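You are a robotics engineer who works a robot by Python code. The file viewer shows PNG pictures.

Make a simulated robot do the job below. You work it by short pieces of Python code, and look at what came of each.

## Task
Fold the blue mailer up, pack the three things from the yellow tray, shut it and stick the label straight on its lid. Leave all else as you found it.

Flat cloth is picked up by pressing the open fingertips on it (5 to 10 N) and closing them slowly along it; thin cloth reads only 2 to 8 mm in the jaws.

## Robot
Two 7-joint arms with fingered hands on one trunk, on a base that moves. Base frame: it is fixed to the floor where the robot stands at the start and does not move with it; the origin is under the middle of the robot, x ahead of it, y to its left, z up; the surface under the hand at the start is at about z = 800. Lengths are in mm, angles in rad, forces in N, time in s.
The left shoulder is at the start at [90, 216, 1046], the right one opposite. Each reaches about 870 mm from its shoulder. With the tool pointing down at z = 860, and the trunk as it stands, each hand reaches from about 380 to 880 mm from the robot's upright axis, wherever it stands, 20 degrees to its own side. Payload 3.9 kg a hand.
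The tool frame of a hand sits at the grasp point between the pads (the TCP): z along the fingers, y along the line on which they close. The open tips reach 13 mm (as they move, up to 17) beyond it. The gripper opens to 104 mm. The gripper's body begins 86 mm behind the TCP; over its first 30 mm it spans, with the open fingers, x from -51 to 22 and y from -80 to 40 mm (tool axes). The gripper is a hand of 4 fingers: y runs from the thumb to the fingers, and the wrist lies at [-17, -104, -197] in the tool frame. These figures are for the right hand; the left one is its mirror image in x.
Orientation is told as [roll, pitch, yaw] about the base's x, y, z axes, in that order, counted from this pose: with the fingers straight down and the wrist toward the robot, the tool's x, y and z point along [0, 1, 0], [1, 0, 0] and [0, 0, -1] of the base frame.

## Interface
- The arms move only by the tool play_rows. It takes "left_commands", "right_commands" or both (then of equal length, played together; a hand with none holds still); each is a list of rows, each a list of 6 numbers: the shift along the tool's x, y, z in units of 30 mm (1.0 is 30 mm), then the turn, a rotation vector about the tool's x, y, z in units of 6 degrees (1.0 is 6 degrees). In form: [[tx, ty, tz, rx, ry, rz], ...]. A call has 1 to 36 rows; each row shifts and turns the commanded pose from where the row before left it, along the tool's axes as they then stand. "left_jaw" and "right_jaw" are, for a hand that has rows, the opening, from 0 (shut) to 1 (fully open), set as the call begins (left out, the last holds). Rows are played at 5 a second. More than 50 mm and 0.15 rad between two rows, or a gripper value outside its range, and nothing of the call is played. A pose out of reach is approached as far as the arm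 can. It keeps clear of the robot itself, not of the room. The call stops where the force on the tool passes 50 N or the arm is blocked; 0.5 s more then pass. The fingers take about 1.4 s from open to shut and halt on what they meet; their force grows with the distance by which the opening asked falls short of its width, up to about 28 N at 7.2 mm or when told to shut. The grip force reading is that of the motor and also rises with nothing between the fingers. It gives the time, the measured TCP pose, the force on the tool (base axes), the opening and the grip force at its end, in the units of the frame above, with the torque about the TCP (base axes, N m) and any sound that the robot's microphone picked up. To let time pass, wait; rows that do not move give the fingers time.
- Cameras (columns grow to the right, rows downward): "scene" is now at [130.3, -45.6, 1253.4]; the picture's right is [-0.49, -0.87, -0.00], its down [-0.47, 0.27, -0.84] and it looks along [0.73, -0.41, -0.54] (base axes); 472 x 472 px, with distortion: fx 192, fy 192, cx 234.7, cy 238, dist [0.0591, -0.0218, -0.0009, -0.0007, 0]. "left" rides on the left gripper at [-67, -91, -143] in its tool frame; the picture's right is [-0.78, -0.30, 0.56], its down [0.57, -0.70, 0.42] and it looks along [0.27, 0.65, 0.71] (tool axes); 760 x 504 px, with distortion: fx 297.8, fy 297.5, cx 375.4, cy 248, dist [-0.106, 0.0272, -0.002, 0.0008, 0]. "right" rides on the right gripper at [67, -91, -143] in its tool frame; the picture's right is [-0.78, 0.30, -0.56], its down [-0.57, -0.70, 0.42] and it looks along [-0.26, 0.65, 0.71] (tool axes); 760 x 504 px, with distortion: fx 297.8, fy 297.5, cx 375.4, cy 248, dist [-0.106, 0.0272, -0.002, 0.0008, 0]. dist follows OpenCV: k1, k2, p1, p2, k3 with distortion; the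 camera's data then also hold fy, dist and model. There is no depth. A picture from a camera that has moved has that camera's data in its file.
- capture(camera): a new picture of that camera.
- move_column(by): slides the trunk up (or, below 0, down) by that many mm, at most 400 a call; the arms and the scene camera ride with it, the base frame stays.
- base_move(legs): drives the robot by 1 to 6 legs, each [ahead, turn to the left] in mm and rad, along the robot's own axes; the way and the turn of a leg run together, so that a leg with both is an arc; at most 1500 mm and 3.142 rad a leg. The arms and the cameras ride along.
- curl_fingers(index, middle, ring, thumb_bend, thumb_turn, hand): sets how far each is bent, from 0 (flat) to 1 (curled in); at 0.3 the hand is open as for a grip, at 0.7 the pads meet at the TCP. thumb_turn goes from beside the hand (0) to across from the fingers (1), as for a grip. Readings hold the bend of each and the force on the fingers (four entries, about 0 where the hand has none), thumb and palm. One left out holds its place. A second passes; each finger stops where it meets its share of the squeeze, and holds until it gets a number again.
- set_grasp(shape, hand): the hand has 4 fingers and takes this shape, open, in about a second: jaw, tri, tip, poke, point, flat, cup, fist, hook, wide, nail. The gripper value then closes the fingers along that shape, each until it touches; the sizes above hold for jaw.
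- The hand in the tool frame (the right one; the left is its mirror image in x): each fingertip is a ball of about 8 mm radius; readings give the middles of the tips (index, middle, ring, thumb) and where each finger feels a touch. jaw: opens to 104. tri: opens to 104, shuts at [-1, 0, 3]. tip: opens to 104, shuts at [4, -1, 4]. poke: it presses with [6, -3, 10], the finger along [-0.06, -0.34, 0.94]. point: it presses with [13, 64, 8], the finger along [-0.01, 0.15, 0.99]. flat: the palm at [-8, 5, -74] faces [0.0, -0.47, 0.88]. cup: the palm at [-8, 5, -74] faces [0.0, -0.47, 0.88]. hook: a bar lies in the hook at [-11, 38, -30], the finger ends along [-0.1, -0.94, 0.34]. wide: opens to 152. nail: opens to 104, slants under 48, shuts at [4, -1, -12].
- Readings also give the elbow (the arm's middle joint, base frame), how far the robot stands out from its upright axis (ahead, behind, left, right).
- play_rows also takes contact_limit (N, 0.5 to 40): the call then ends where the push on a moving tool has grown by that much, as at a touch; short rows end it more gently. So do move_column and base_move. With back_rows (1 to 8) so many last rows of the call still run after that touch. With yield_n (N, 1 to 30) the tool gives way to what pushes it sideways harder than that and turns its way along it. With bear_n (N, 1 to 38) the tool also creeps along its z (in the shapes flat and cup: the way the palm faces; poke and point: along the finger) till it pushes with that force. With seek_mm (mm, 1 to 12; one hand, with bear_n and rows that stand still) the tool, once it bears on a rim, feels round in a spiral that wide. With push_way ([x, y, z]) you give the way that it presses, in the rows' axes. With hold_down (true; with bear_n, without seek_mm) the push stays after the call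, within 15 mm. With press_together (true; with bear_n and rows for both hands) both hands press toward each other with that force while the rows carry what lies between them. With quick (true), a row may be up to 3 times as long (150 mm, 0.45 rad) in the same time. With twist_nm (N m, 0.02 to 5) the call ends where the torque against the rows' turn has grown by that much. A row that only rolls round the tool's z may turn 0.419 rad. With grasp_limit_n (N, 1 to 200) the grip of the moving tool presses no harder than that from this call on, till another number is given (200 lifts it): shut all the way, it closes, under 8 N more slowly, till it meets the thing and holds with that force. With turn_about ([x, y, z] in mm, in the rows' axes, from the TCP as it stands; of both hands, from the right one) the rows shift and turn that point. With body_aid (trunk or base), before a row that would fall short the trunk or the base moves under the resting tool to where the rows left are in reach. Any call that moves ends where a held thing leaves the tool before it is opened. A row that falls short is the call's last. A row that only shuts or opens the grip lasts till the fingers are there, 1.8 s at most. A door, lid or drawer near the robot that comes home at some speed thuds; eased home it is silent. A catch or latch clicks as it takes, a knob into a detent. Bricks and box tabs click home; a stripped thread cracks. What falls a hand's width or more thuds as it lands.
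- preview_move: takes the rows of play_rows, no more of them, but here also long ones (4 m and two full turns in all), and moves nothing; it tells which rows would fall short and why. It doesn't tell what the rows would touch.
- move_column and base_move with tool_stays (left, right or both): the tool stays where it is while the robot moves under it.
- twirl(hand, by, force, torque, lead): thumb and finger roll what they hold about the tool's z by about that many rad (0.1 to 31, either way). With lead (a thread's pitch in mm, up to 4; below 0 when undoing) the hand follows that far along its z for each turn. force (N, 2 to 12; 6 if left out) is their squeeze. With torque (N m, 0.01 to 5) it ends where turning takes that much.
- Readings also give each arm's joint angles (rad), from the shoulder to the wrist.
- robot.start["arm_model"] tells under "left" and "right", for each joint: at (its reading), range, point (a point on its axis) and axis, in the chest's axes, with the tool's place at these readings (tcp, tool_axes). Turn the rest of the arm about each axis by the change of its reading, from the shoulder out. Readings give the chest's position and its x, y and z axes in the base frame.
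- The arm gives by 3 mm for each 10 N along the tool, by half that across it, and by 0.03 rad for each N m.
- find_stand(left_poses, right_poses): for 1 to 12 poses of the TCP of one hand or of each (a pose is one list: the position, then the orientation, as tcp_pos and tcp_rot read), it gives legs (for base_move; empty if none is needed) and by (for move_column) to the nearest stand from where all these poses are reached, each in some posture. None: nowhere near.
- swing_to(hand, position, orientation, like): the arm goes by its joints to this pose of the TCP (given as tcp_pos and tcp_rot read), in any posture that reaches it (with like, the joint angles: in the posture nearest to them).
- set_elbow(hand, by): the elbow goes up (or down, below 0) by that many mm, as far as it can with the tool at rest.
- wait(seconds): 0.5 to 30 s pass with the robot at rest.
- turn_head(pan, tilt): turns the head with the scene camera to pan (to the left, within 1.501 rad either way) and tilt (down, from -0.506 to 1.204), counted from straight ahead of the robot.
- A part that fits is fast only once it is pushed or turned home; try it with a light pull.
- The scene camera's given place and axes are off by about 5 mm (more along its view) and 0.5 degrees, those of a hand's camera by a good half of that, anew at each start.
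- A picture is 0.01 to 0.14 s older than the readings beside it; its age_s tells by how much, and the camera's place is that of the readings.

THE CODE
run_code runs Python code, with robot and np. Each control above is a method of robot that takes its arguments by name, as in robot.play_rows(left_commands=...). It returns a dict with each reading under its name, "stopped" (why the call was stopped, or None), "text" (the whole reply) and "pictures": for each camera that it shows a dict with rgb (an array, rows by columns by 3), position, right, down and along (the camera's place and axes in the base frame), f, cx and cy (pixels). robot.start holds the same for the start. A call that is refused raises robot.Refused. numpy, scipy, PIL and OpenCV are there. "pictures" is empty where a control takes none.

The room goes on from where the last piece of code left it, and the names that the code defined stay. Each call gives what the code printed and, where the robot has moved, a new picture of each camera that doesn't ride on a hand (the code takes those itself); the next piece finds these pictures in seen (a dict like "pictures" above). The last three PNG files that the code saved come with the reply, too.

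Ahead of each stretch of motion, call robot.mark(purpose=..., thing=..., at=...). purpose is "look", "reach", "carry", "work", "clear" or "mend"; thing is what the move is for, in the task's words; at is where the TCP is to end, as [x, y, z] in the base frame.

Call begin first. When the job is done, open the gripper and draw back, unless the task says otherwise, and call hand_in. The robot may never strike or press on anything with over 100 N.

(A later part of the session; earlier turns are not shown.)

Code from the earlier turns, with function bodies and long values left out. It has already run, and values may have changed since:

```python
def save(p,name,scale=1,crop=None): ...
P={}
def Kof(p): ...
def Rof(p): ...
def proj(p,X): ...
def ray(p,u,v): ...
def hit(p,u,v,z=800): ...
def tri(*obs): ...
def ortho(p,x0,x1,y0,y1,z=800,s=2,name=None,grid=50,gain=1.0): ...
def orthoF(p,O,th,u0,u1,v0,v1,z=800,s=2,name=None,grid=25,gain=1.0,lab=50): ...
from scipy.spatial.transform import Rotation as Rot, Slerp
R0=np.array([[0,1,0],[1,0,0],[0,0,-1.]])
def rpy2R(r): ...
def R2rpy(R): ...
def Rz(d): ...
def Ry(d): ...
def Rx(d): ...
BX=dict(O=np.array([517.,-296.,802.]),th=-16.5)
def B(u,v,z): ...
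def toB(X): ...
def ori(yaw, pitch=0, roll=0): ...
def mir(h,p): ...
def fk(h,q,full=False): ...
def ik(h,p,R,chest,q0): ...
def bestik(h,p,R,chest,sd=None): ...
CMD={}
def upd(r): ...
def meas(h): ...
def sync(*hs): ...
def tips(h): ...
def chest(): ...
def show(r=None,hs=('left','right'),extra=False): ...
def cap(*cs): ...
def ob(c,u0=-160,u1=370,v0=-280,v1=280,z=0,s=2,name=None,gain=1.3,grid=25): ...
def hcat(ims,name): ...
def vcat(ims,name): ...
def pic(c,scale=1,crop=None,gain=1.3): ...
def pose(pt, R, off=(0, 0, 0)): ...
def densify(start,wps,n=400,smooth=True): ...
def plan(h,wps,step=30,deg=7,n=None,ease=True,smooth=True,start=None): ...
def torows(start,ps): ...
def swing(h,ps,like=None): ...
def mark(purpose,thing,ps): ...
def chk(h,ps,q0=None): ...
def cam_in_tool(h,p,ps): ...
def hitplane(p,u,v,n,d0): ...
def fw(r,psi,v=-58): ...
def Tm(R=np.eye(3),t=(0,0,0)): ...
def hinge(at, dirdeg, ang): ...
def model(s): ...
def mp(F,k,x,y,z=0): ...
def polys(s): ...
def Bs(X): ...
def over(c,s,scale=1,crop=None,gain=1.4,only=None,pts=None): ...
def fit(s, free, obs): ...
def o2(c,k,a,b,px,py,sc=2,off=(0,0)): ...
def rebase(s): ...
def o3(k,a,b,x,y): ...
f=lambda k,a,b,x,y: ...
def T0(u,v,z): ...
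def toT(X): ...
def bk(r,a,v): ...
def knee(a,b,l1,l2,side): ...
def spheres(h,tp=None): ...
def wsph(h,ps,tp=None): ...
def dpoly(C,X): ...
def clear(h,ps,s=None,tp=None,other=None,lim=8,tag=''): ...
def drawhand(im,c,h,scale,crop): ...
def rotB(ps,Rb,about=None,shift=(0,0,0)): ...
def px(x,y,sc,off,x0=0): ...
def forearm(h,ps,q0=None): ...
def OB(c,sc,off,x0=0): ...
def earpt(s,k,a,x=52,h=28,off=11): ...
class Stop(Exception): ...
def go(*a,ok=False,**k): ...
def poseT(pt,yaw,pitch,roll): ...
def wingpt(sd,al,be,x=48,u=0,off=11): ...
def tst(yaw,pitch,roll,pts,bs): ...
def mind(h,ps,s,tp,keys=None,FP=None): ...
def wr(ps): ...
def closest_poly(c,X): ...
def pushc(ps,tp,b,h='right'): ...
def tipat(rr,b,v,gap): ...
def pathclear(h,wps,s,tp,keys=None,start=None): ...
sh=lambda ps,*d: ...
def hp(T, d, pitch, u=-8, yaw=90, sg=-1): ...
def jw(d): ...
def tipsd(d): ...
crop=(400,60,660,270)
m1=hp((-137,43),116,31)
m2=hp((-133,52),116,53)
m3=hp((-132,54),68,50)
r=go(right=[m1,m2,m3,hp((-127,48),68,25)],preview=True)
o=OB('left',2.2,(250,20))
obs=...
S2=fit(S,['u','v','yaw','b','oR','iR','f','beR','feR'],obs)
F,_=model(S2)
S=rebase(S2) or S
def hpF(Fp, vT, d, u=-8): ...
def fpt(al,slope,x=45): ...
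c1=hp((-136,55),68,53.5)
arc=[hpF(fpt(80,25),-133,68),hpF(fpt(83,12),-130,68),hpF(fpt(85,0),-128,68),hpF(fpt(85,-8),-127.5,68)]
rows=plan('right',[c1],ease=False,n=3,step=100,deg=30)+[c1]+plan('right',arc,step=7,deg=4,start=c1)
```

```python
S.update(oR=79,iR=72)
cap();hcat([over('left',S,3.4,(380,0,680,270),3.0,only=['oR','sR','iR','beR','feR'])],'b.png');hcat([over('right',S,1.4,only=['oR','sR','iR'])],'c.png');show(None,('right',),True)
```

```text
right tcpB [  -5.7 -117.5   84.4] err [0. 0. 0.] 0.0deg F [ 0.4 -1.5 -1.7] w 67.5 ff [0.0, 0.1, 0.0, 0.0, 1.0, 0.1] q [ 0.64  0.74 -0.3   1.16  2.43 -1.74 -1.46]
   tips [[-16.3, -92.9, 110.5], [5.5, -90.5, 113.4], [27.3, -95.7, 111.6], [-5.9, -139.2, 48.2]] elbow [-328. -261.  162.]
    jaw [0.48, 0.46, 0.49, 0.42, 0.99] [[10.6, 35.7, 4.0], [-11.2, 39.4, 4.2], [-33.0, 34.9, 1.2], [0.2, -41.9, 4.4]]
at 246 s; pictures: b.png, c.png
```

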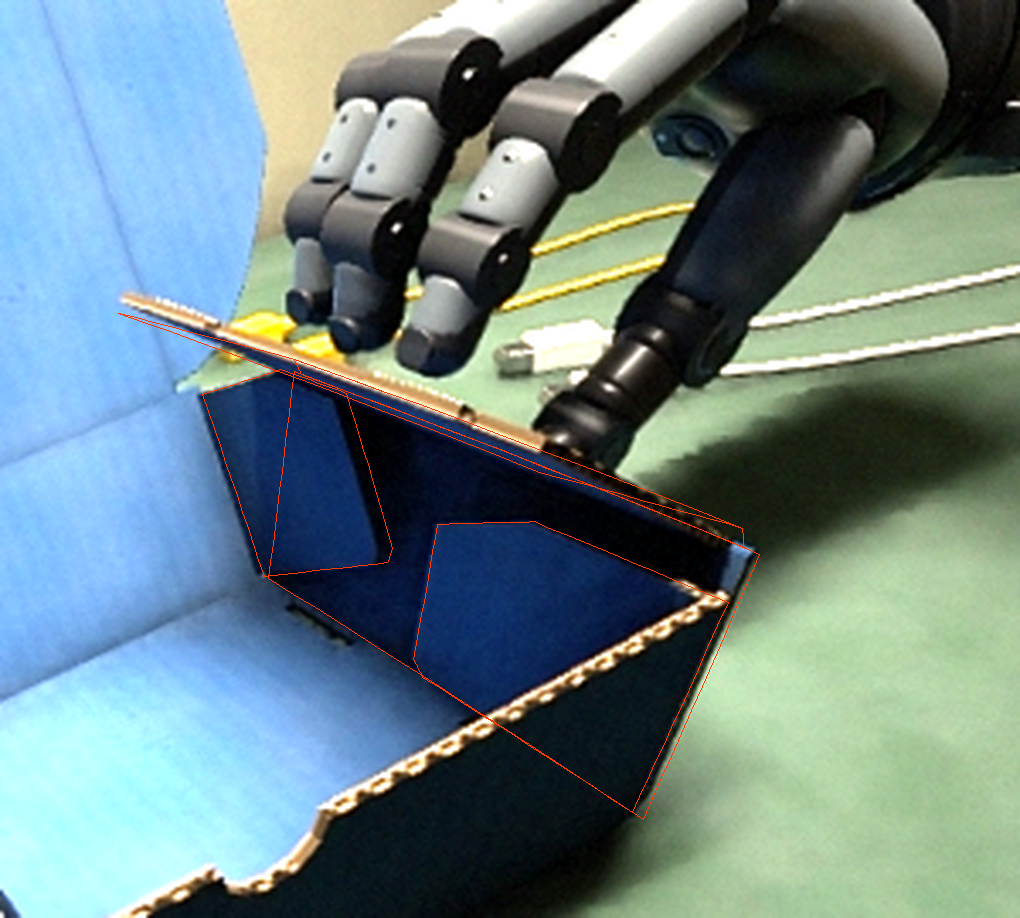

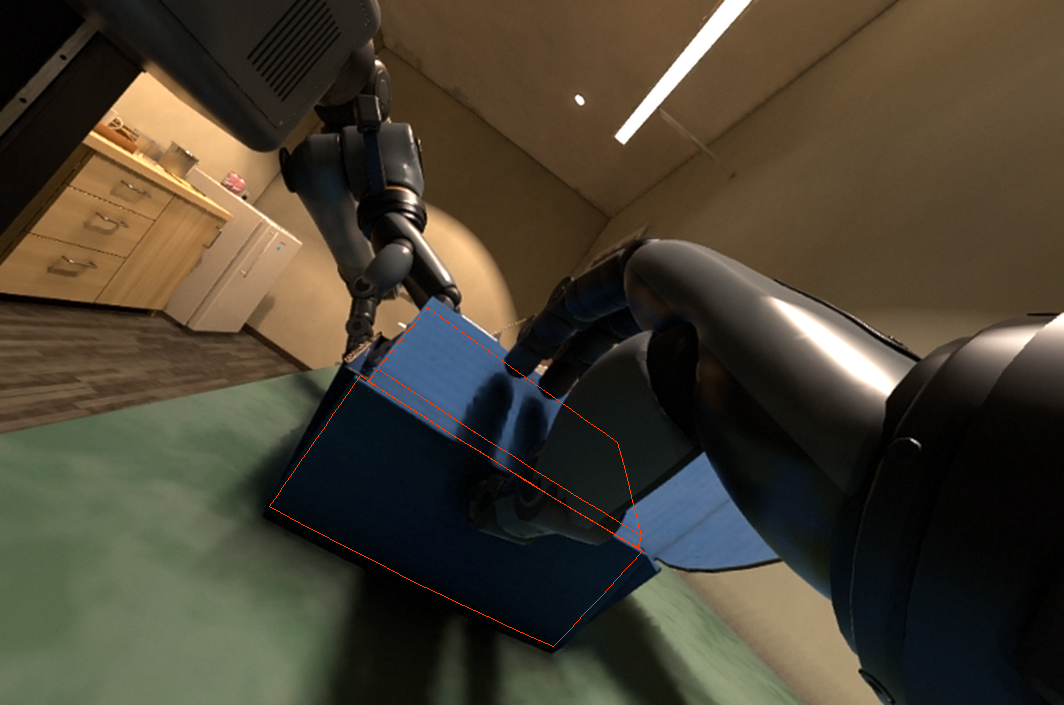

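```python
arc=[hpF(fpt(80,22),-132,68),hpF(fpt(83,11),-129,68),hpF(fpt(85,0),-127,68),hpF(fpt(85,-10),-126.5,68)]
mark('work','right side wall of the blue mailer',arc[-1])
go(right=arc,step=7,deg=4,ok=True)
S.update(oR=85,iR=105)
cap();hcat([pic('left',4,crop,3.2)],'a.png');hcat([over('left',S,4,crop,3.2,only=['oR','sR','iR','beR','feR'])],'b.png');hcat([over('right',S,1.2)],'c.png')
```

```text
t 248.0 stopped: None
   left_touch : [[-7.4, -0.6, 2.5], [10.2, -4.0, 3.7], [28.1, -7.0, -0.7], [0.9, -5.8, 1.0]]
   right_touch : [[11.9, 34.4, 12.2], [-11.0, 34.9, 11.8], None, None]
   right joints allow a turn about the tool's z of : [4.014, -1.92]
right tcpB [ -9.  -98.3  64. ] err [-1.   0.7  4.3] 0.8deg F [-0.7  1.8  8.6] w 54.2 ff [2.1, 6.1, 0.1, 0.0, 0.0, 0.0] q [ 0.64  0.84 -0.41  1.46  2.2  -1.56 -1.34]
   tips [[-20.0, -67.3, 78.8], [1.6, -65.7, 79.3], [22.6, -68.6, 81.2], [-9.2, -125.9, 43.7]] elbow [-342. -277.  175.]
at 248 s; pictures: scene, a.png, b.png, c.png
```

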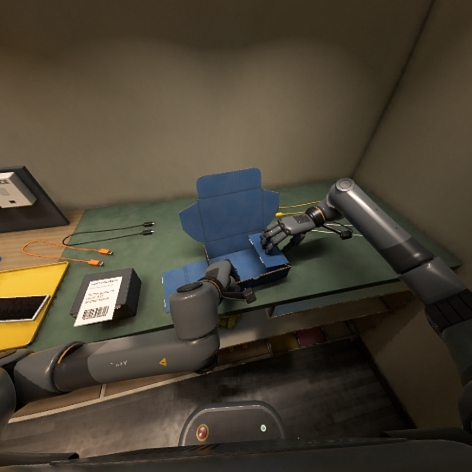

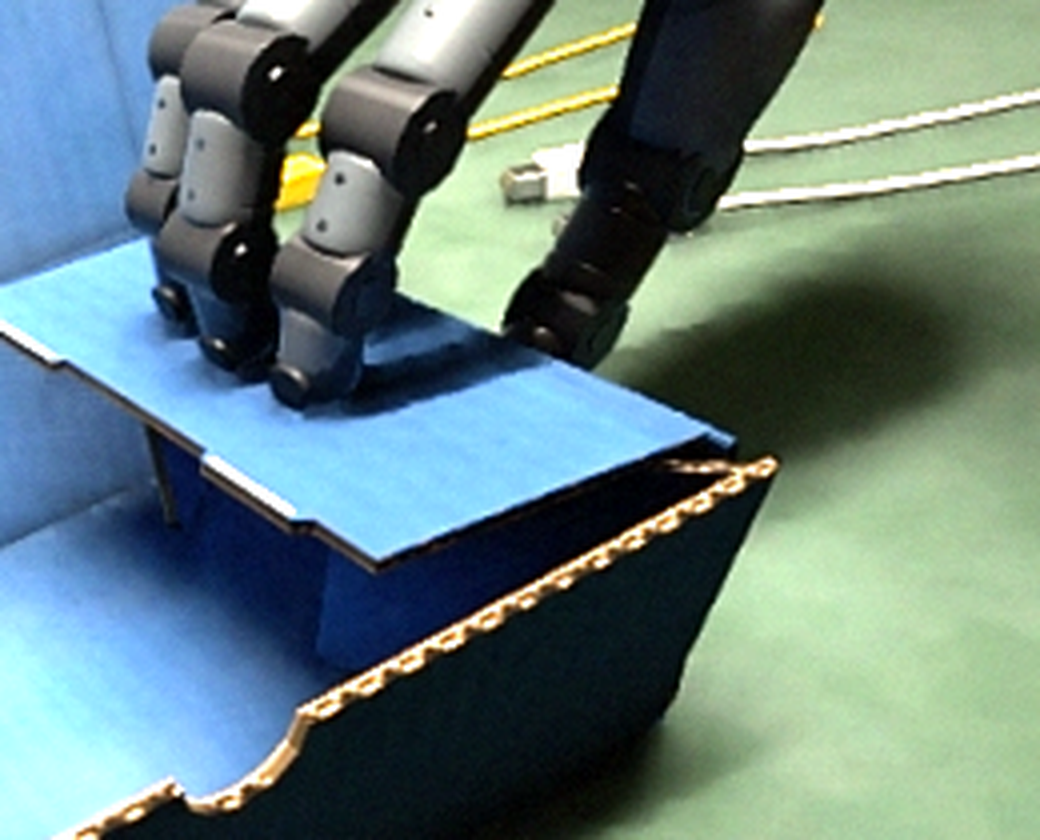

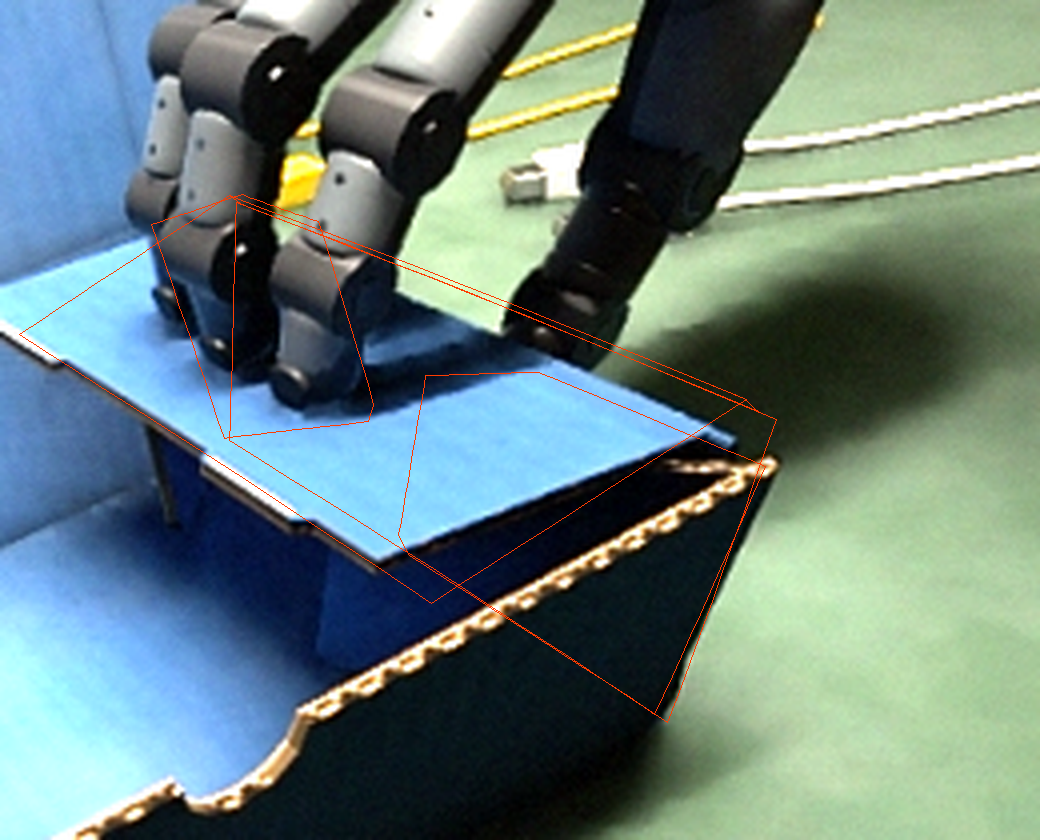

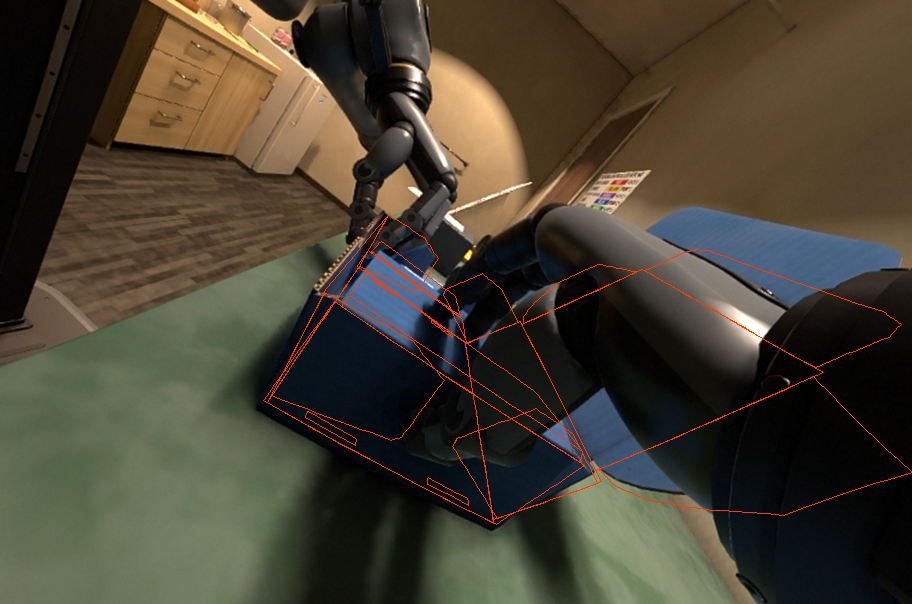

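```python
crop2=(340,40,660,270)
hcat([pic('left',4,crop2,4.5)],'a.png')
o=OB('left',4,(400,60))
obs=[o('iR',66.5,-69,376,570),o('oR',68.5,-75.5,732,444),o('f',67.5,110.5,772,464),o('beR',66,2.5,172,525),o('iR',66.5,27,62,368)]
S2=fit(dict(S,b=75,beR=120),['b','oR','iR','f','beR'],obs)
hcat([over('left',S2,4,crop2,4.5,only=['base','b','oR','sR','iR','beR','feR','dR','lid'])],'b.png')
hcat([over('scene',S2,5,(150,160,330,320),1.8)],'c.png')
```

```text
{'b': 71.2, 'oR': 94.1, 'iR': 85.7, 'f': 82.8, 'beR': 135.6} res [ 0.4  0.8  0.1 -0.4  0.6 -1.1  0.   0.  -0.7 -0.9]
at 248 s; pictures: a.png, b.png, c.png
```

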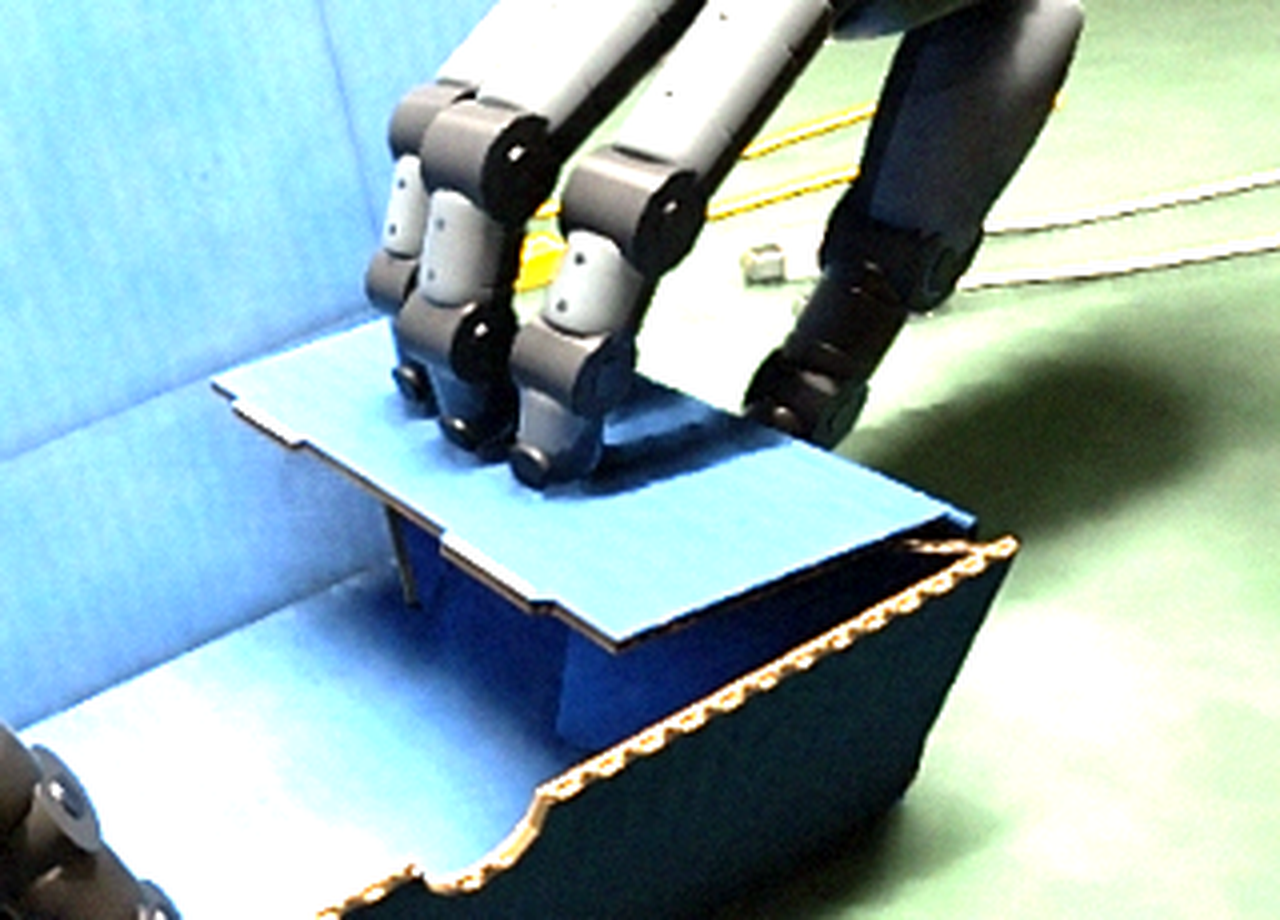

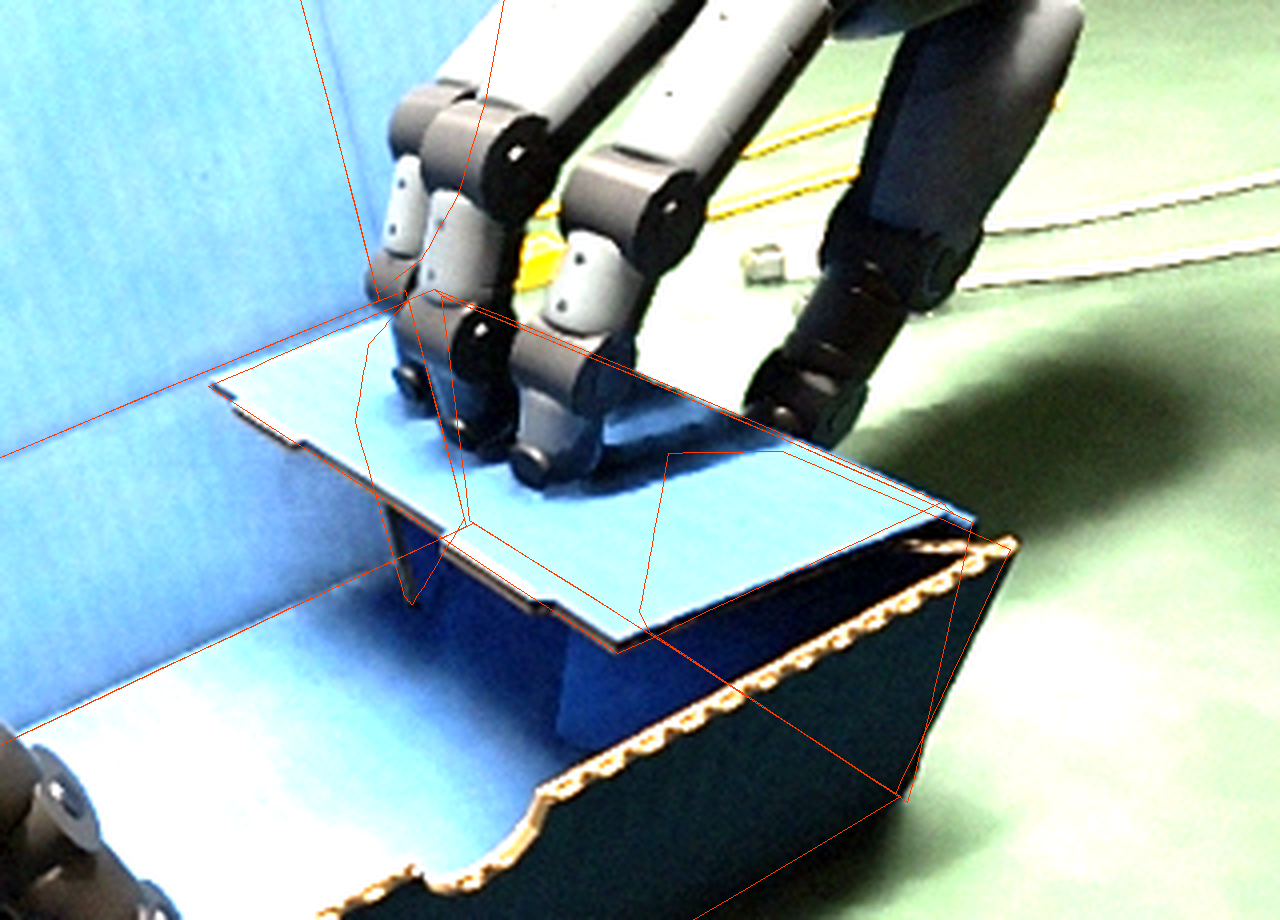

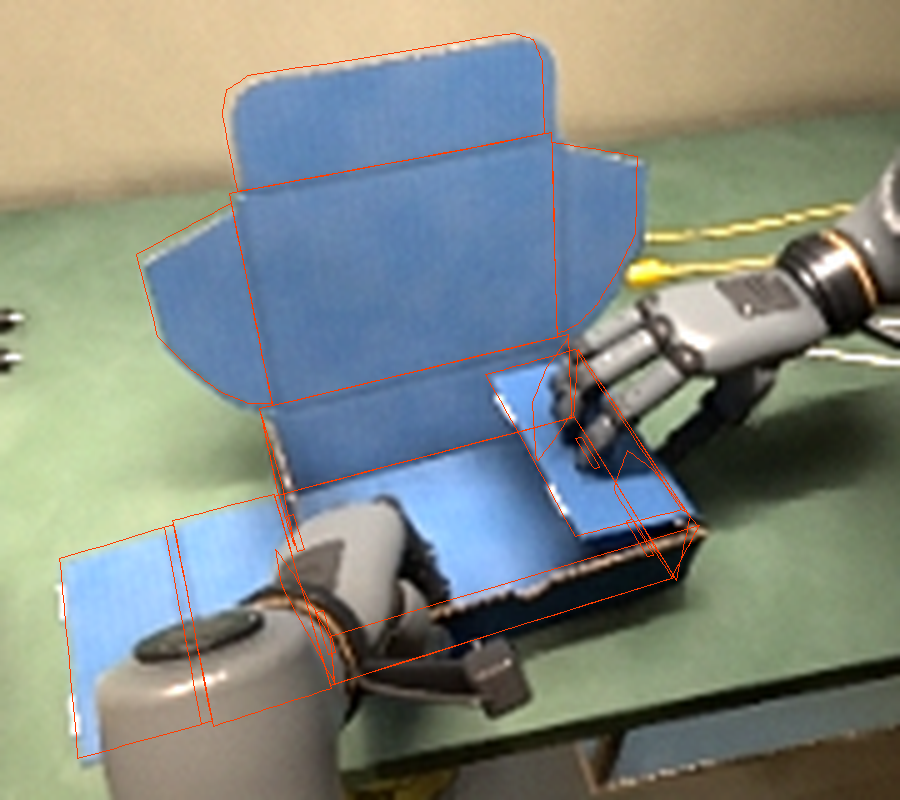

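```python
S.update(S2); S.update(feR=110)
def ypr(R):
    M=Rz(BX['th']).T@R@R0.T; e=Rot.from_matrix(M).as_euler('ZYX',degrees=True); return round(e[0],1),round(-e[1],1),round(e[2],1)
print(ypr(CMD['left'][1]),ypr(CMD['right'][1]))
F,_=model(S); pe=mp(F,'beL',52,-36,-1.25); print(pe)
for roll in (0,10,-10):
    R=ori(-90,10,roll); print(roll,(Rz(BX['th']).T@R)[:,2].round(2))
RL=ori(-90,10,0)
g=pose(pe,RL,(0,0,2)); gup=sh(g,-6,0,52)
gend=rotB(g,Ry(-15.5),about=(73.5,0,0))
print(toB(g[0]),toB(gend[0]))
cur=meas('left'); up=sh(cur,0,0,48)
midL=pose((-35,85,112),ori(-45,10,ypr(cur[1])[2]/2))
T45=tipsd(58)
pathclear('left',[up,midL,gup,g],S,T45,start=cur)
clear('left',gend,dict(S,b=86.5),tipsd(20),other=(meas('right'),None),lim=20)
chk('left',[up,midL,gup,g,gend])
go(left=[sh(CMD['left'],0,0,10),up,midL,gup,g,gend],preview=True)
```

```text
(np.float64(-9.0), np.float64(6.0), np.float64(-24.0)) (np.float64(90.0), np.float64(31.3), np.float64(0.0))
[ 35.9 112.7  50.8]
0 [-0.  -0.2 -1. ]
10 [ 0.2 -0.2 -1. ]
-10 [-0.2 -0.2 -1. ]
[ 35.9 113.   52.8] [ 23.2 113.   40.8]
{'f': (11, 'thumb', 2), 'b': (16, 'ring2', 30), 'lid': (19, 'ring2', 30), 'beL': (18, 'ring2', 28)}
 left [ 23. 113.  41.] ['b:ring2 17', 'lid:ring2 20', 'beL:ring2 -0']
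left [-74.8  51.9  93.8] err 0.0 [-0.01  0.06 -0.87  2.38 -0.38 -1.57  0.98] elbow [-329.  376.   20.] wrist [-182.  166.  253.]
left [-35.  85. 112.] err 0.0 [ 0.27  0.51 -0.56  2.47  0.47 -1.45  0.6 ] elbow [-209.  474.   67.] wrist [-90. 222. 280.]
left [ 29.9 113.  104.8] err 0.0 [ 0.65  1.05 -0.59  2.17  1.51 -1.03 -0.28] elbow [-121.  553.  213.] wrist [ 47. 250. 280.]
left [ 35.9 113.   52.8] err 0.0 [ 0.58  0.99 -0.65  2.11  1.43 -0.98 -0.36] elbow [-131.  549.  189.] wrist [ 53. 250. 228.]
left [ 23.2 113.   40.8] err 0.0 [ 0.37  0.92 -0.62  2.27  1.   -0.96 -0.35] elbow [-170.  555.  148.] wrist [ -8. 250. 214.]
20 rows: every row is in reach
left fingertips at the last pose, as now bent (base frame): [[572.0, -197.0, 847.0], [590.0, -197.0, 852.0], [606.0, -197.0, 861.0], [581.0, -184.0, 848.0]]
at 248 s; pictures: scene
```

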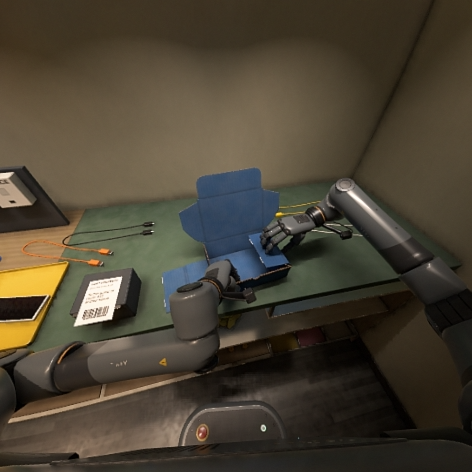

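```python
mark('mend','right side wall of the blue mailer',sh(CMD['right'],0,-7,0))
go(right=[sh(CMD['right'],0,-7,0.5)],step=4,ok=True)
cap('left');hcat([pic('left',3,crop2,4.5)],'a.png')
mark('reach','back-left ear of the blue mailer',gup)
l0=sh(CMD['left'],0,0,10)
rows=plan('left',[l0],ease=False,n=2)+[l0]+plan('left',[up,midL,gup],step=24,deg=9,start=l0)
go(left=rows,raw=True,left_jaw=0.42)
show(None,('right',))
cap();hcat([over('left',S,1.6,None,2.2,only=['base','b','oR','iR','beR','feR','beL','feL','f'])],'b.png');hcat([over('scene',S,5,(150,160,330,320),1.8)],'c.png')
```

```text
t 248.9 stopped: None
   left_touch : [[-8.6, -0.9, 3.0], [9.9, -3.8, 3.6], [28.4, -6.8, -1.3], [0.9, -6.1, 1.3]]
   right_touch : [[9.3, 31.1, 11.1], [-10.7, 35.5, 12.5], None, None]
   right joints allow a turn about the tool's z of : [4.014, -1.92]
right tcpB [ -10.2 -103.8   64.7] err [-2.2  2.2  4.5] 1.0deg F [-0.1  3.   9.8] w 53.9 ff [0.6, 8.6, 0.1, 0.1, 0.0, 0.0] q [ 0.64  0.85 -0.4   1.45  2.2  -1.58 -1.35]
   tips [[-21.3, -72.9, 79.6], [0.4, -70.4, 81.2], [21.3, -74.1, 82.0], [-10.4, -131.4, 44.3]] elbow [-340. -275.  177.]
Traceback (most recent call last):
  File "code123", line 8, in <module>
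    go(left=rows,raw=True,left_jaw=0.42)
    ~~^^^^^^^^^^^^^^^^^^^^^^^^^^^^^^^^^^
  File "code70", line 5, in go
    r=_go(*a,**k)
  File "code9", line 46, in go
    r=upd(robot.play_rows(**a,**kw))
          ~~~~~~~~~~~~~~~^^^^^^^^^^
Refused: row 7 steps farther than a row can; nothing moved
at 249 s; pictures: scene, a.png
```

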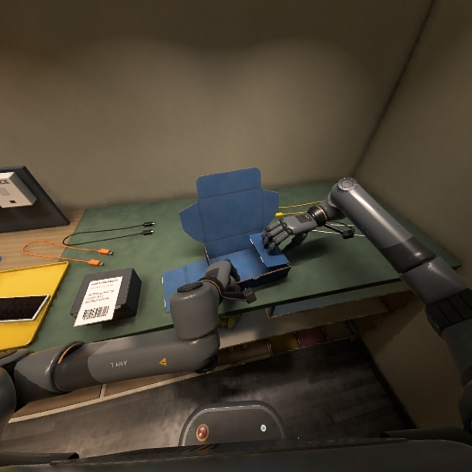

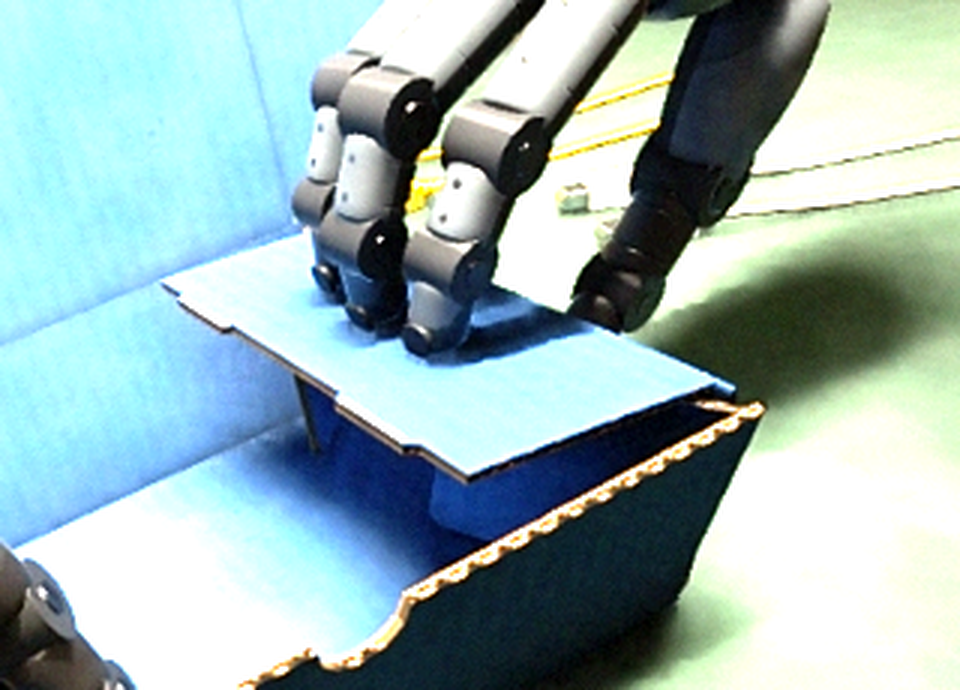

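```python
o=OB('left',3,(340,40))
obs=[o('iR',66.5,-69,468,481),o('oR',68.5,-75.5,733,393),o('f',67.5,110.5,763,409),o('beR',66,2.5,316,452),o('iR',66.5,69,163,287),o('feR',70,-6.5,432,515)]
S2=fit(dict(S),['b','oR','iR','f','beR','feR'],obs)
hcat([over('left',S2,4,crop2,4.5,only=['base','b','f','oR','sR','iR','beR','feR','dR','lid'])],'b.png')
hcat([pic('left',6,(440,130,620,250),7.0)],'a.png')
```

```text
{'b': 70.9, 'oR': 93.0, 'iR': 85.9, 'f': 82.2, 'beR': 133.5, 'feR': 121.2} res [ 0.3  0.6  0.2 -1.1  0.2 -0.7  0.   0.  -1.2 -0.6 -1.5 -0.8]
at 249 s; pictures: b.png, a.png
```

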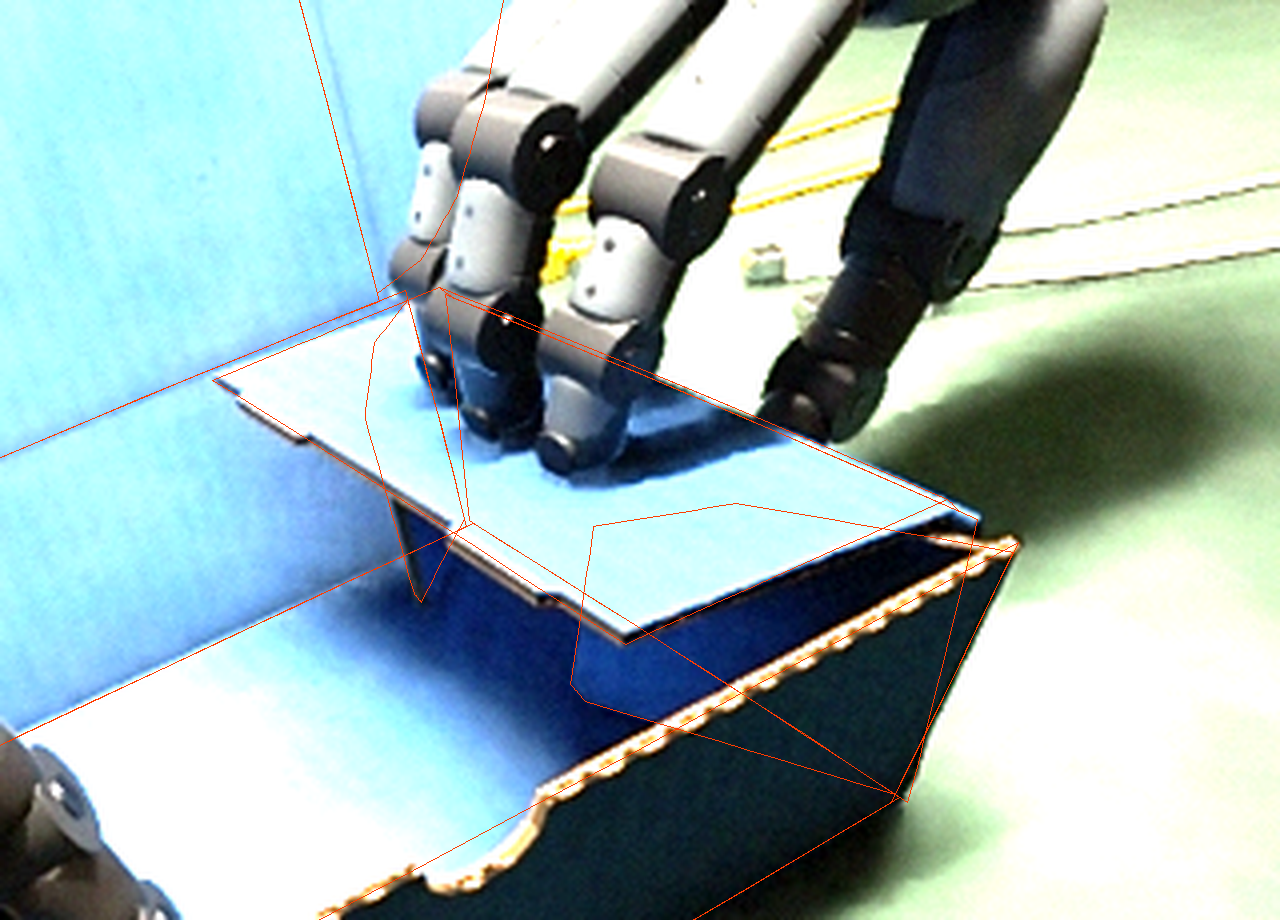

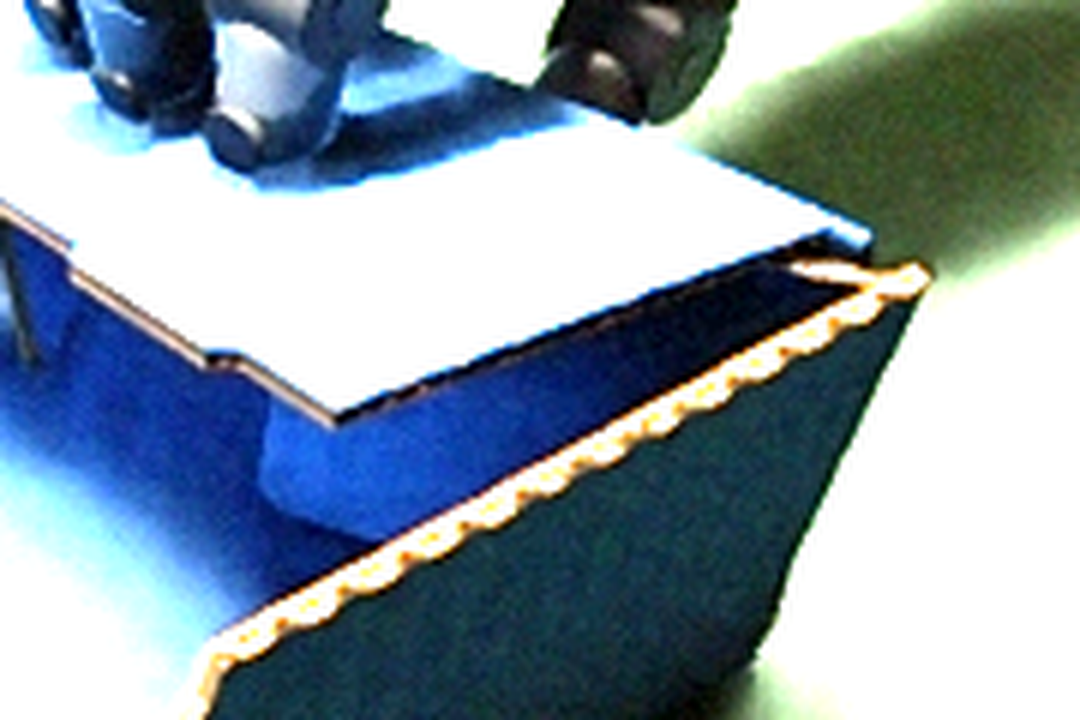

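```python
S.update(S2)
mark('mend','back wall of the blue mailer',gup)
rows=plan('left',[l0],ease=False,n=2)+[l0]+plan('left',[up,midL,gup],step=24,deg=7.5,start=l0)
go(left=rows,raw=True,left_jaw=0.42)
show(None,('right',))
cap();hcat([over('left',S,1.6,None,2.2,only=['base','b','oR','iR','beR','feR','beL','feL','f'])],'b.png');hcat([over('scene',S,5,(150,160,330,320),1.8)],'c.png')
```

```text
t 253.2 stopped: None
   right_touch : [None, [-9.8, 33.6, 13.2], None, None]
   left joints allow a turn about the tool's z of : [3.142, -1.745]
left tcpB [ 28.3 111.9 113.4] err [-1.6 -1.1  8.6] 0.5deg F [ 1.  -0.2 -0.7] w 42.5 ff [0.0, 0.0, 0.0, 0.1, 0.0, 0.0] q [ 0.47  0.7  -0.33  2.16  1.3  -1.38 -0.32]
   tips [[19.5, 83.2, 114.6], [39.5, 81.6, 115.0], [59.8, 81.9, 118.9], [28.0, 140.8, 105.0]] elbow [-149.  502.  128.]
right tcpB [  -9.1 -104.4   66.4] err [-1.1  1.6  6.2] 1.0deg F [-0.9  1.7 10.3] w 51.8 ff [0.0, 10.7, 0.0, 0.0, 0.0, 0.0] q [ 0.64  0.85 -0.4   1.44  2.2  -1.58 -1.36]
   tips [[-20.2, -73.4, 81.3], [1.8, -72.9, 81.3], [22.4, -74.7, 83.9], [-9.2, -131.9, 46.0]] elbow [-340. -275.  177.]
at 253 s; pictures: scene, b.png, c.png
```

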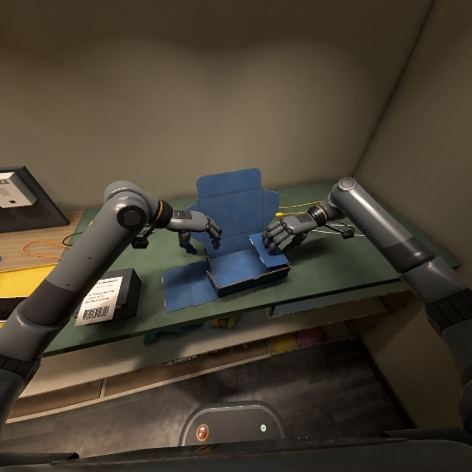

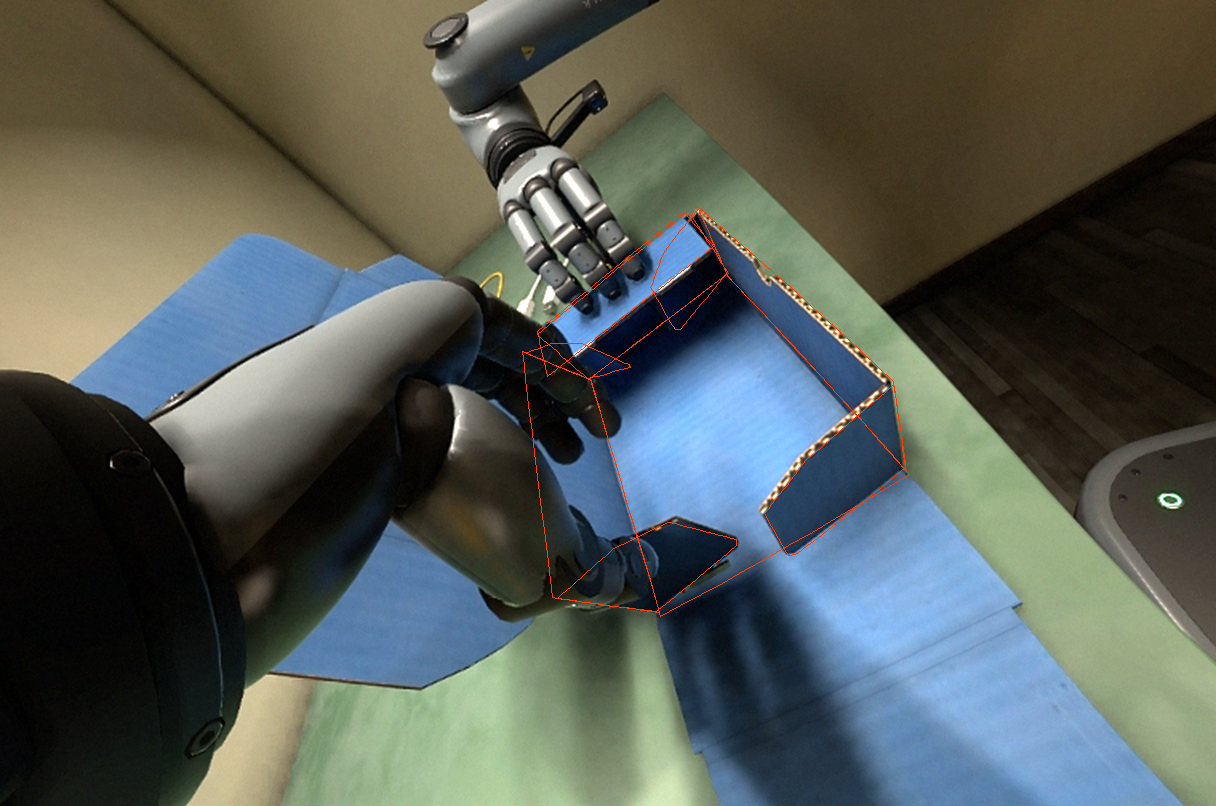

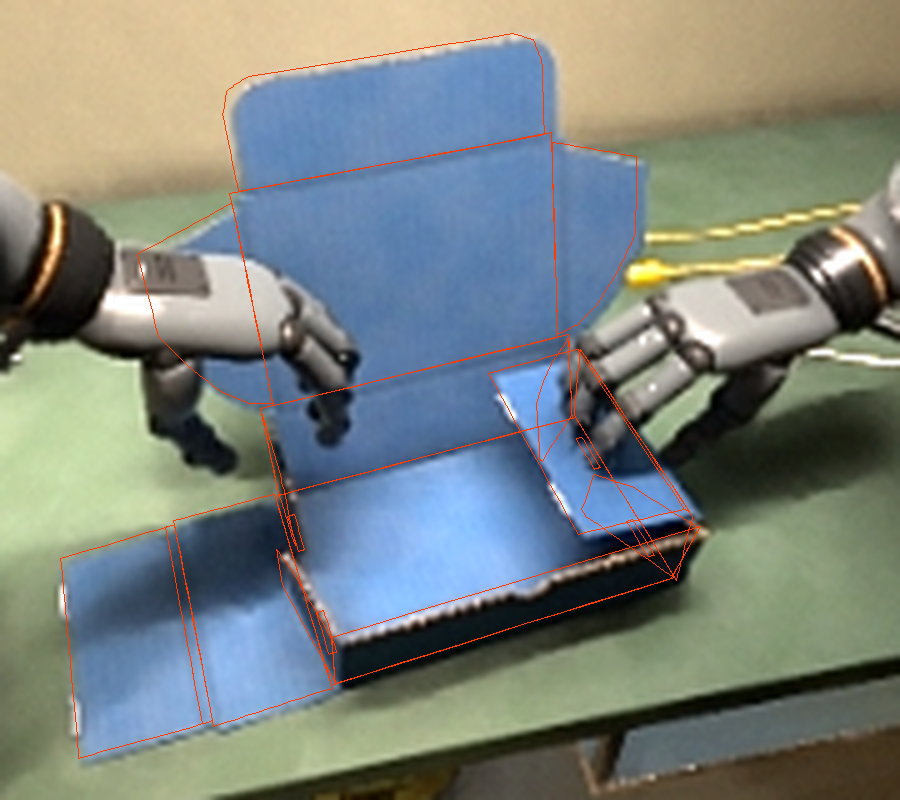

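```python
sync('left')
mark('mend','back wall of the blue mailer',g)
go(left=[g],step=18,quiet=True)
go(left=[g],left_jaw=0.0)
gm=rotB(g,Ry(-8),about=(73.5,0,0)); gend=rotB(g,Ry(-16),about=(73.5,0,0))
go(left=[gm,gend],step=5,deg=3,ok=True)
show(None,('right',))
S.update(b=87)
cap();hcat([over('left',S,1.6,None,2.2,only=['base','b','oR','iR','feR','beL','feL','f'])],'b.png');hcat([over('scene',S,5,(150,160,330,320),1.8)],'c.png');hcat([pic('left',5,(300,110,520,270),7.0)],'a.png')
```

```text
t 257.8 stopped: None
   left_mean force : [-0.18, -0.63, 0.06]
   left_touch : [[-5.5, -2.6, 2.5], [11.5, 0.2, 2.5], [30.4, 2.9, 0.5], [0.3, -5.0, 1.3]]
   right_mean force : [-0.58, 2.37, 10.46]
   right_touch : [None, [-10.2, 33.5, 13.1], None, None]
   left joints allow a turn about the tool's z of : [2.967, -2.094]
left tcpB [ 36.9 113.   51.4] err [ 0.9 -0.  -1.4] 0.6deg F [-1.7 -2.   0.5] w 0.2 ff [14.6, 6.0, 4.6, 0.0, 22.8, 0.0] q [ 0.4   0.68 -0.4   2.08  1.25 -1.29 -0.44]
   tips [[29.8, 111.2, 47.6], [47.7, 107.8, 49.3], [66.3, 104.0, 52.1], [38.0, 123.3, 47.6]] elbow [-165.  501.  112.]
t 259.9 stopped: None
   left_touch : [[-6.1, -2.9, 3.4], [11.9, -0.6, 1.9], [30.5, 3.8, -0.4], [-1.5, -5.3, 2.1]]
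   right_touch : [None, [-11.9, 29.3, 12.0], None, None]
   left joints allow a turn about the tool's z of : [4.363, -1.745]
left tcpB [ 24.6 113.7  40.6] err [1.7 0.7 0.2] 0.5deg F [-0.9 -0.8  2. ] w 0.2 ff [15.9, 5.8, 3.6, 0.0, 24.0, 0.1] q [ 0.27  0.7  -0.47  2.26  0.93 -1.15 -0.48]
   tips [[18.7, 111.9, 35.0], [35.6, 108.5, 41.5], [53.0, 105.9, 49.9], [25.7, 124.4, 37.1]] elbow [-196.  522.   96.]
right tcpB [  -8.3 -107.8   59.5] err [-0.3 -1.8 -0.7] 0.4deg F [ 0.1 -0.6  2.4] w 51.1 ff [0.1, 2.0, 0.1, 0.1, 0.1, 0.1] q [ 0.65  0.86 -0.43  1.44  2.21 -1.57 -1.36]
   tips [[-19.3, -76.7, 74.1], [3.1, -79.9, 72.9], [23.3, -77.9, 76.3], [-8.7, -135.6, 39.4]] elbow [-341. -278.  178.]
at 260 s; pictures: scene, b.png, c.png, a.png
```

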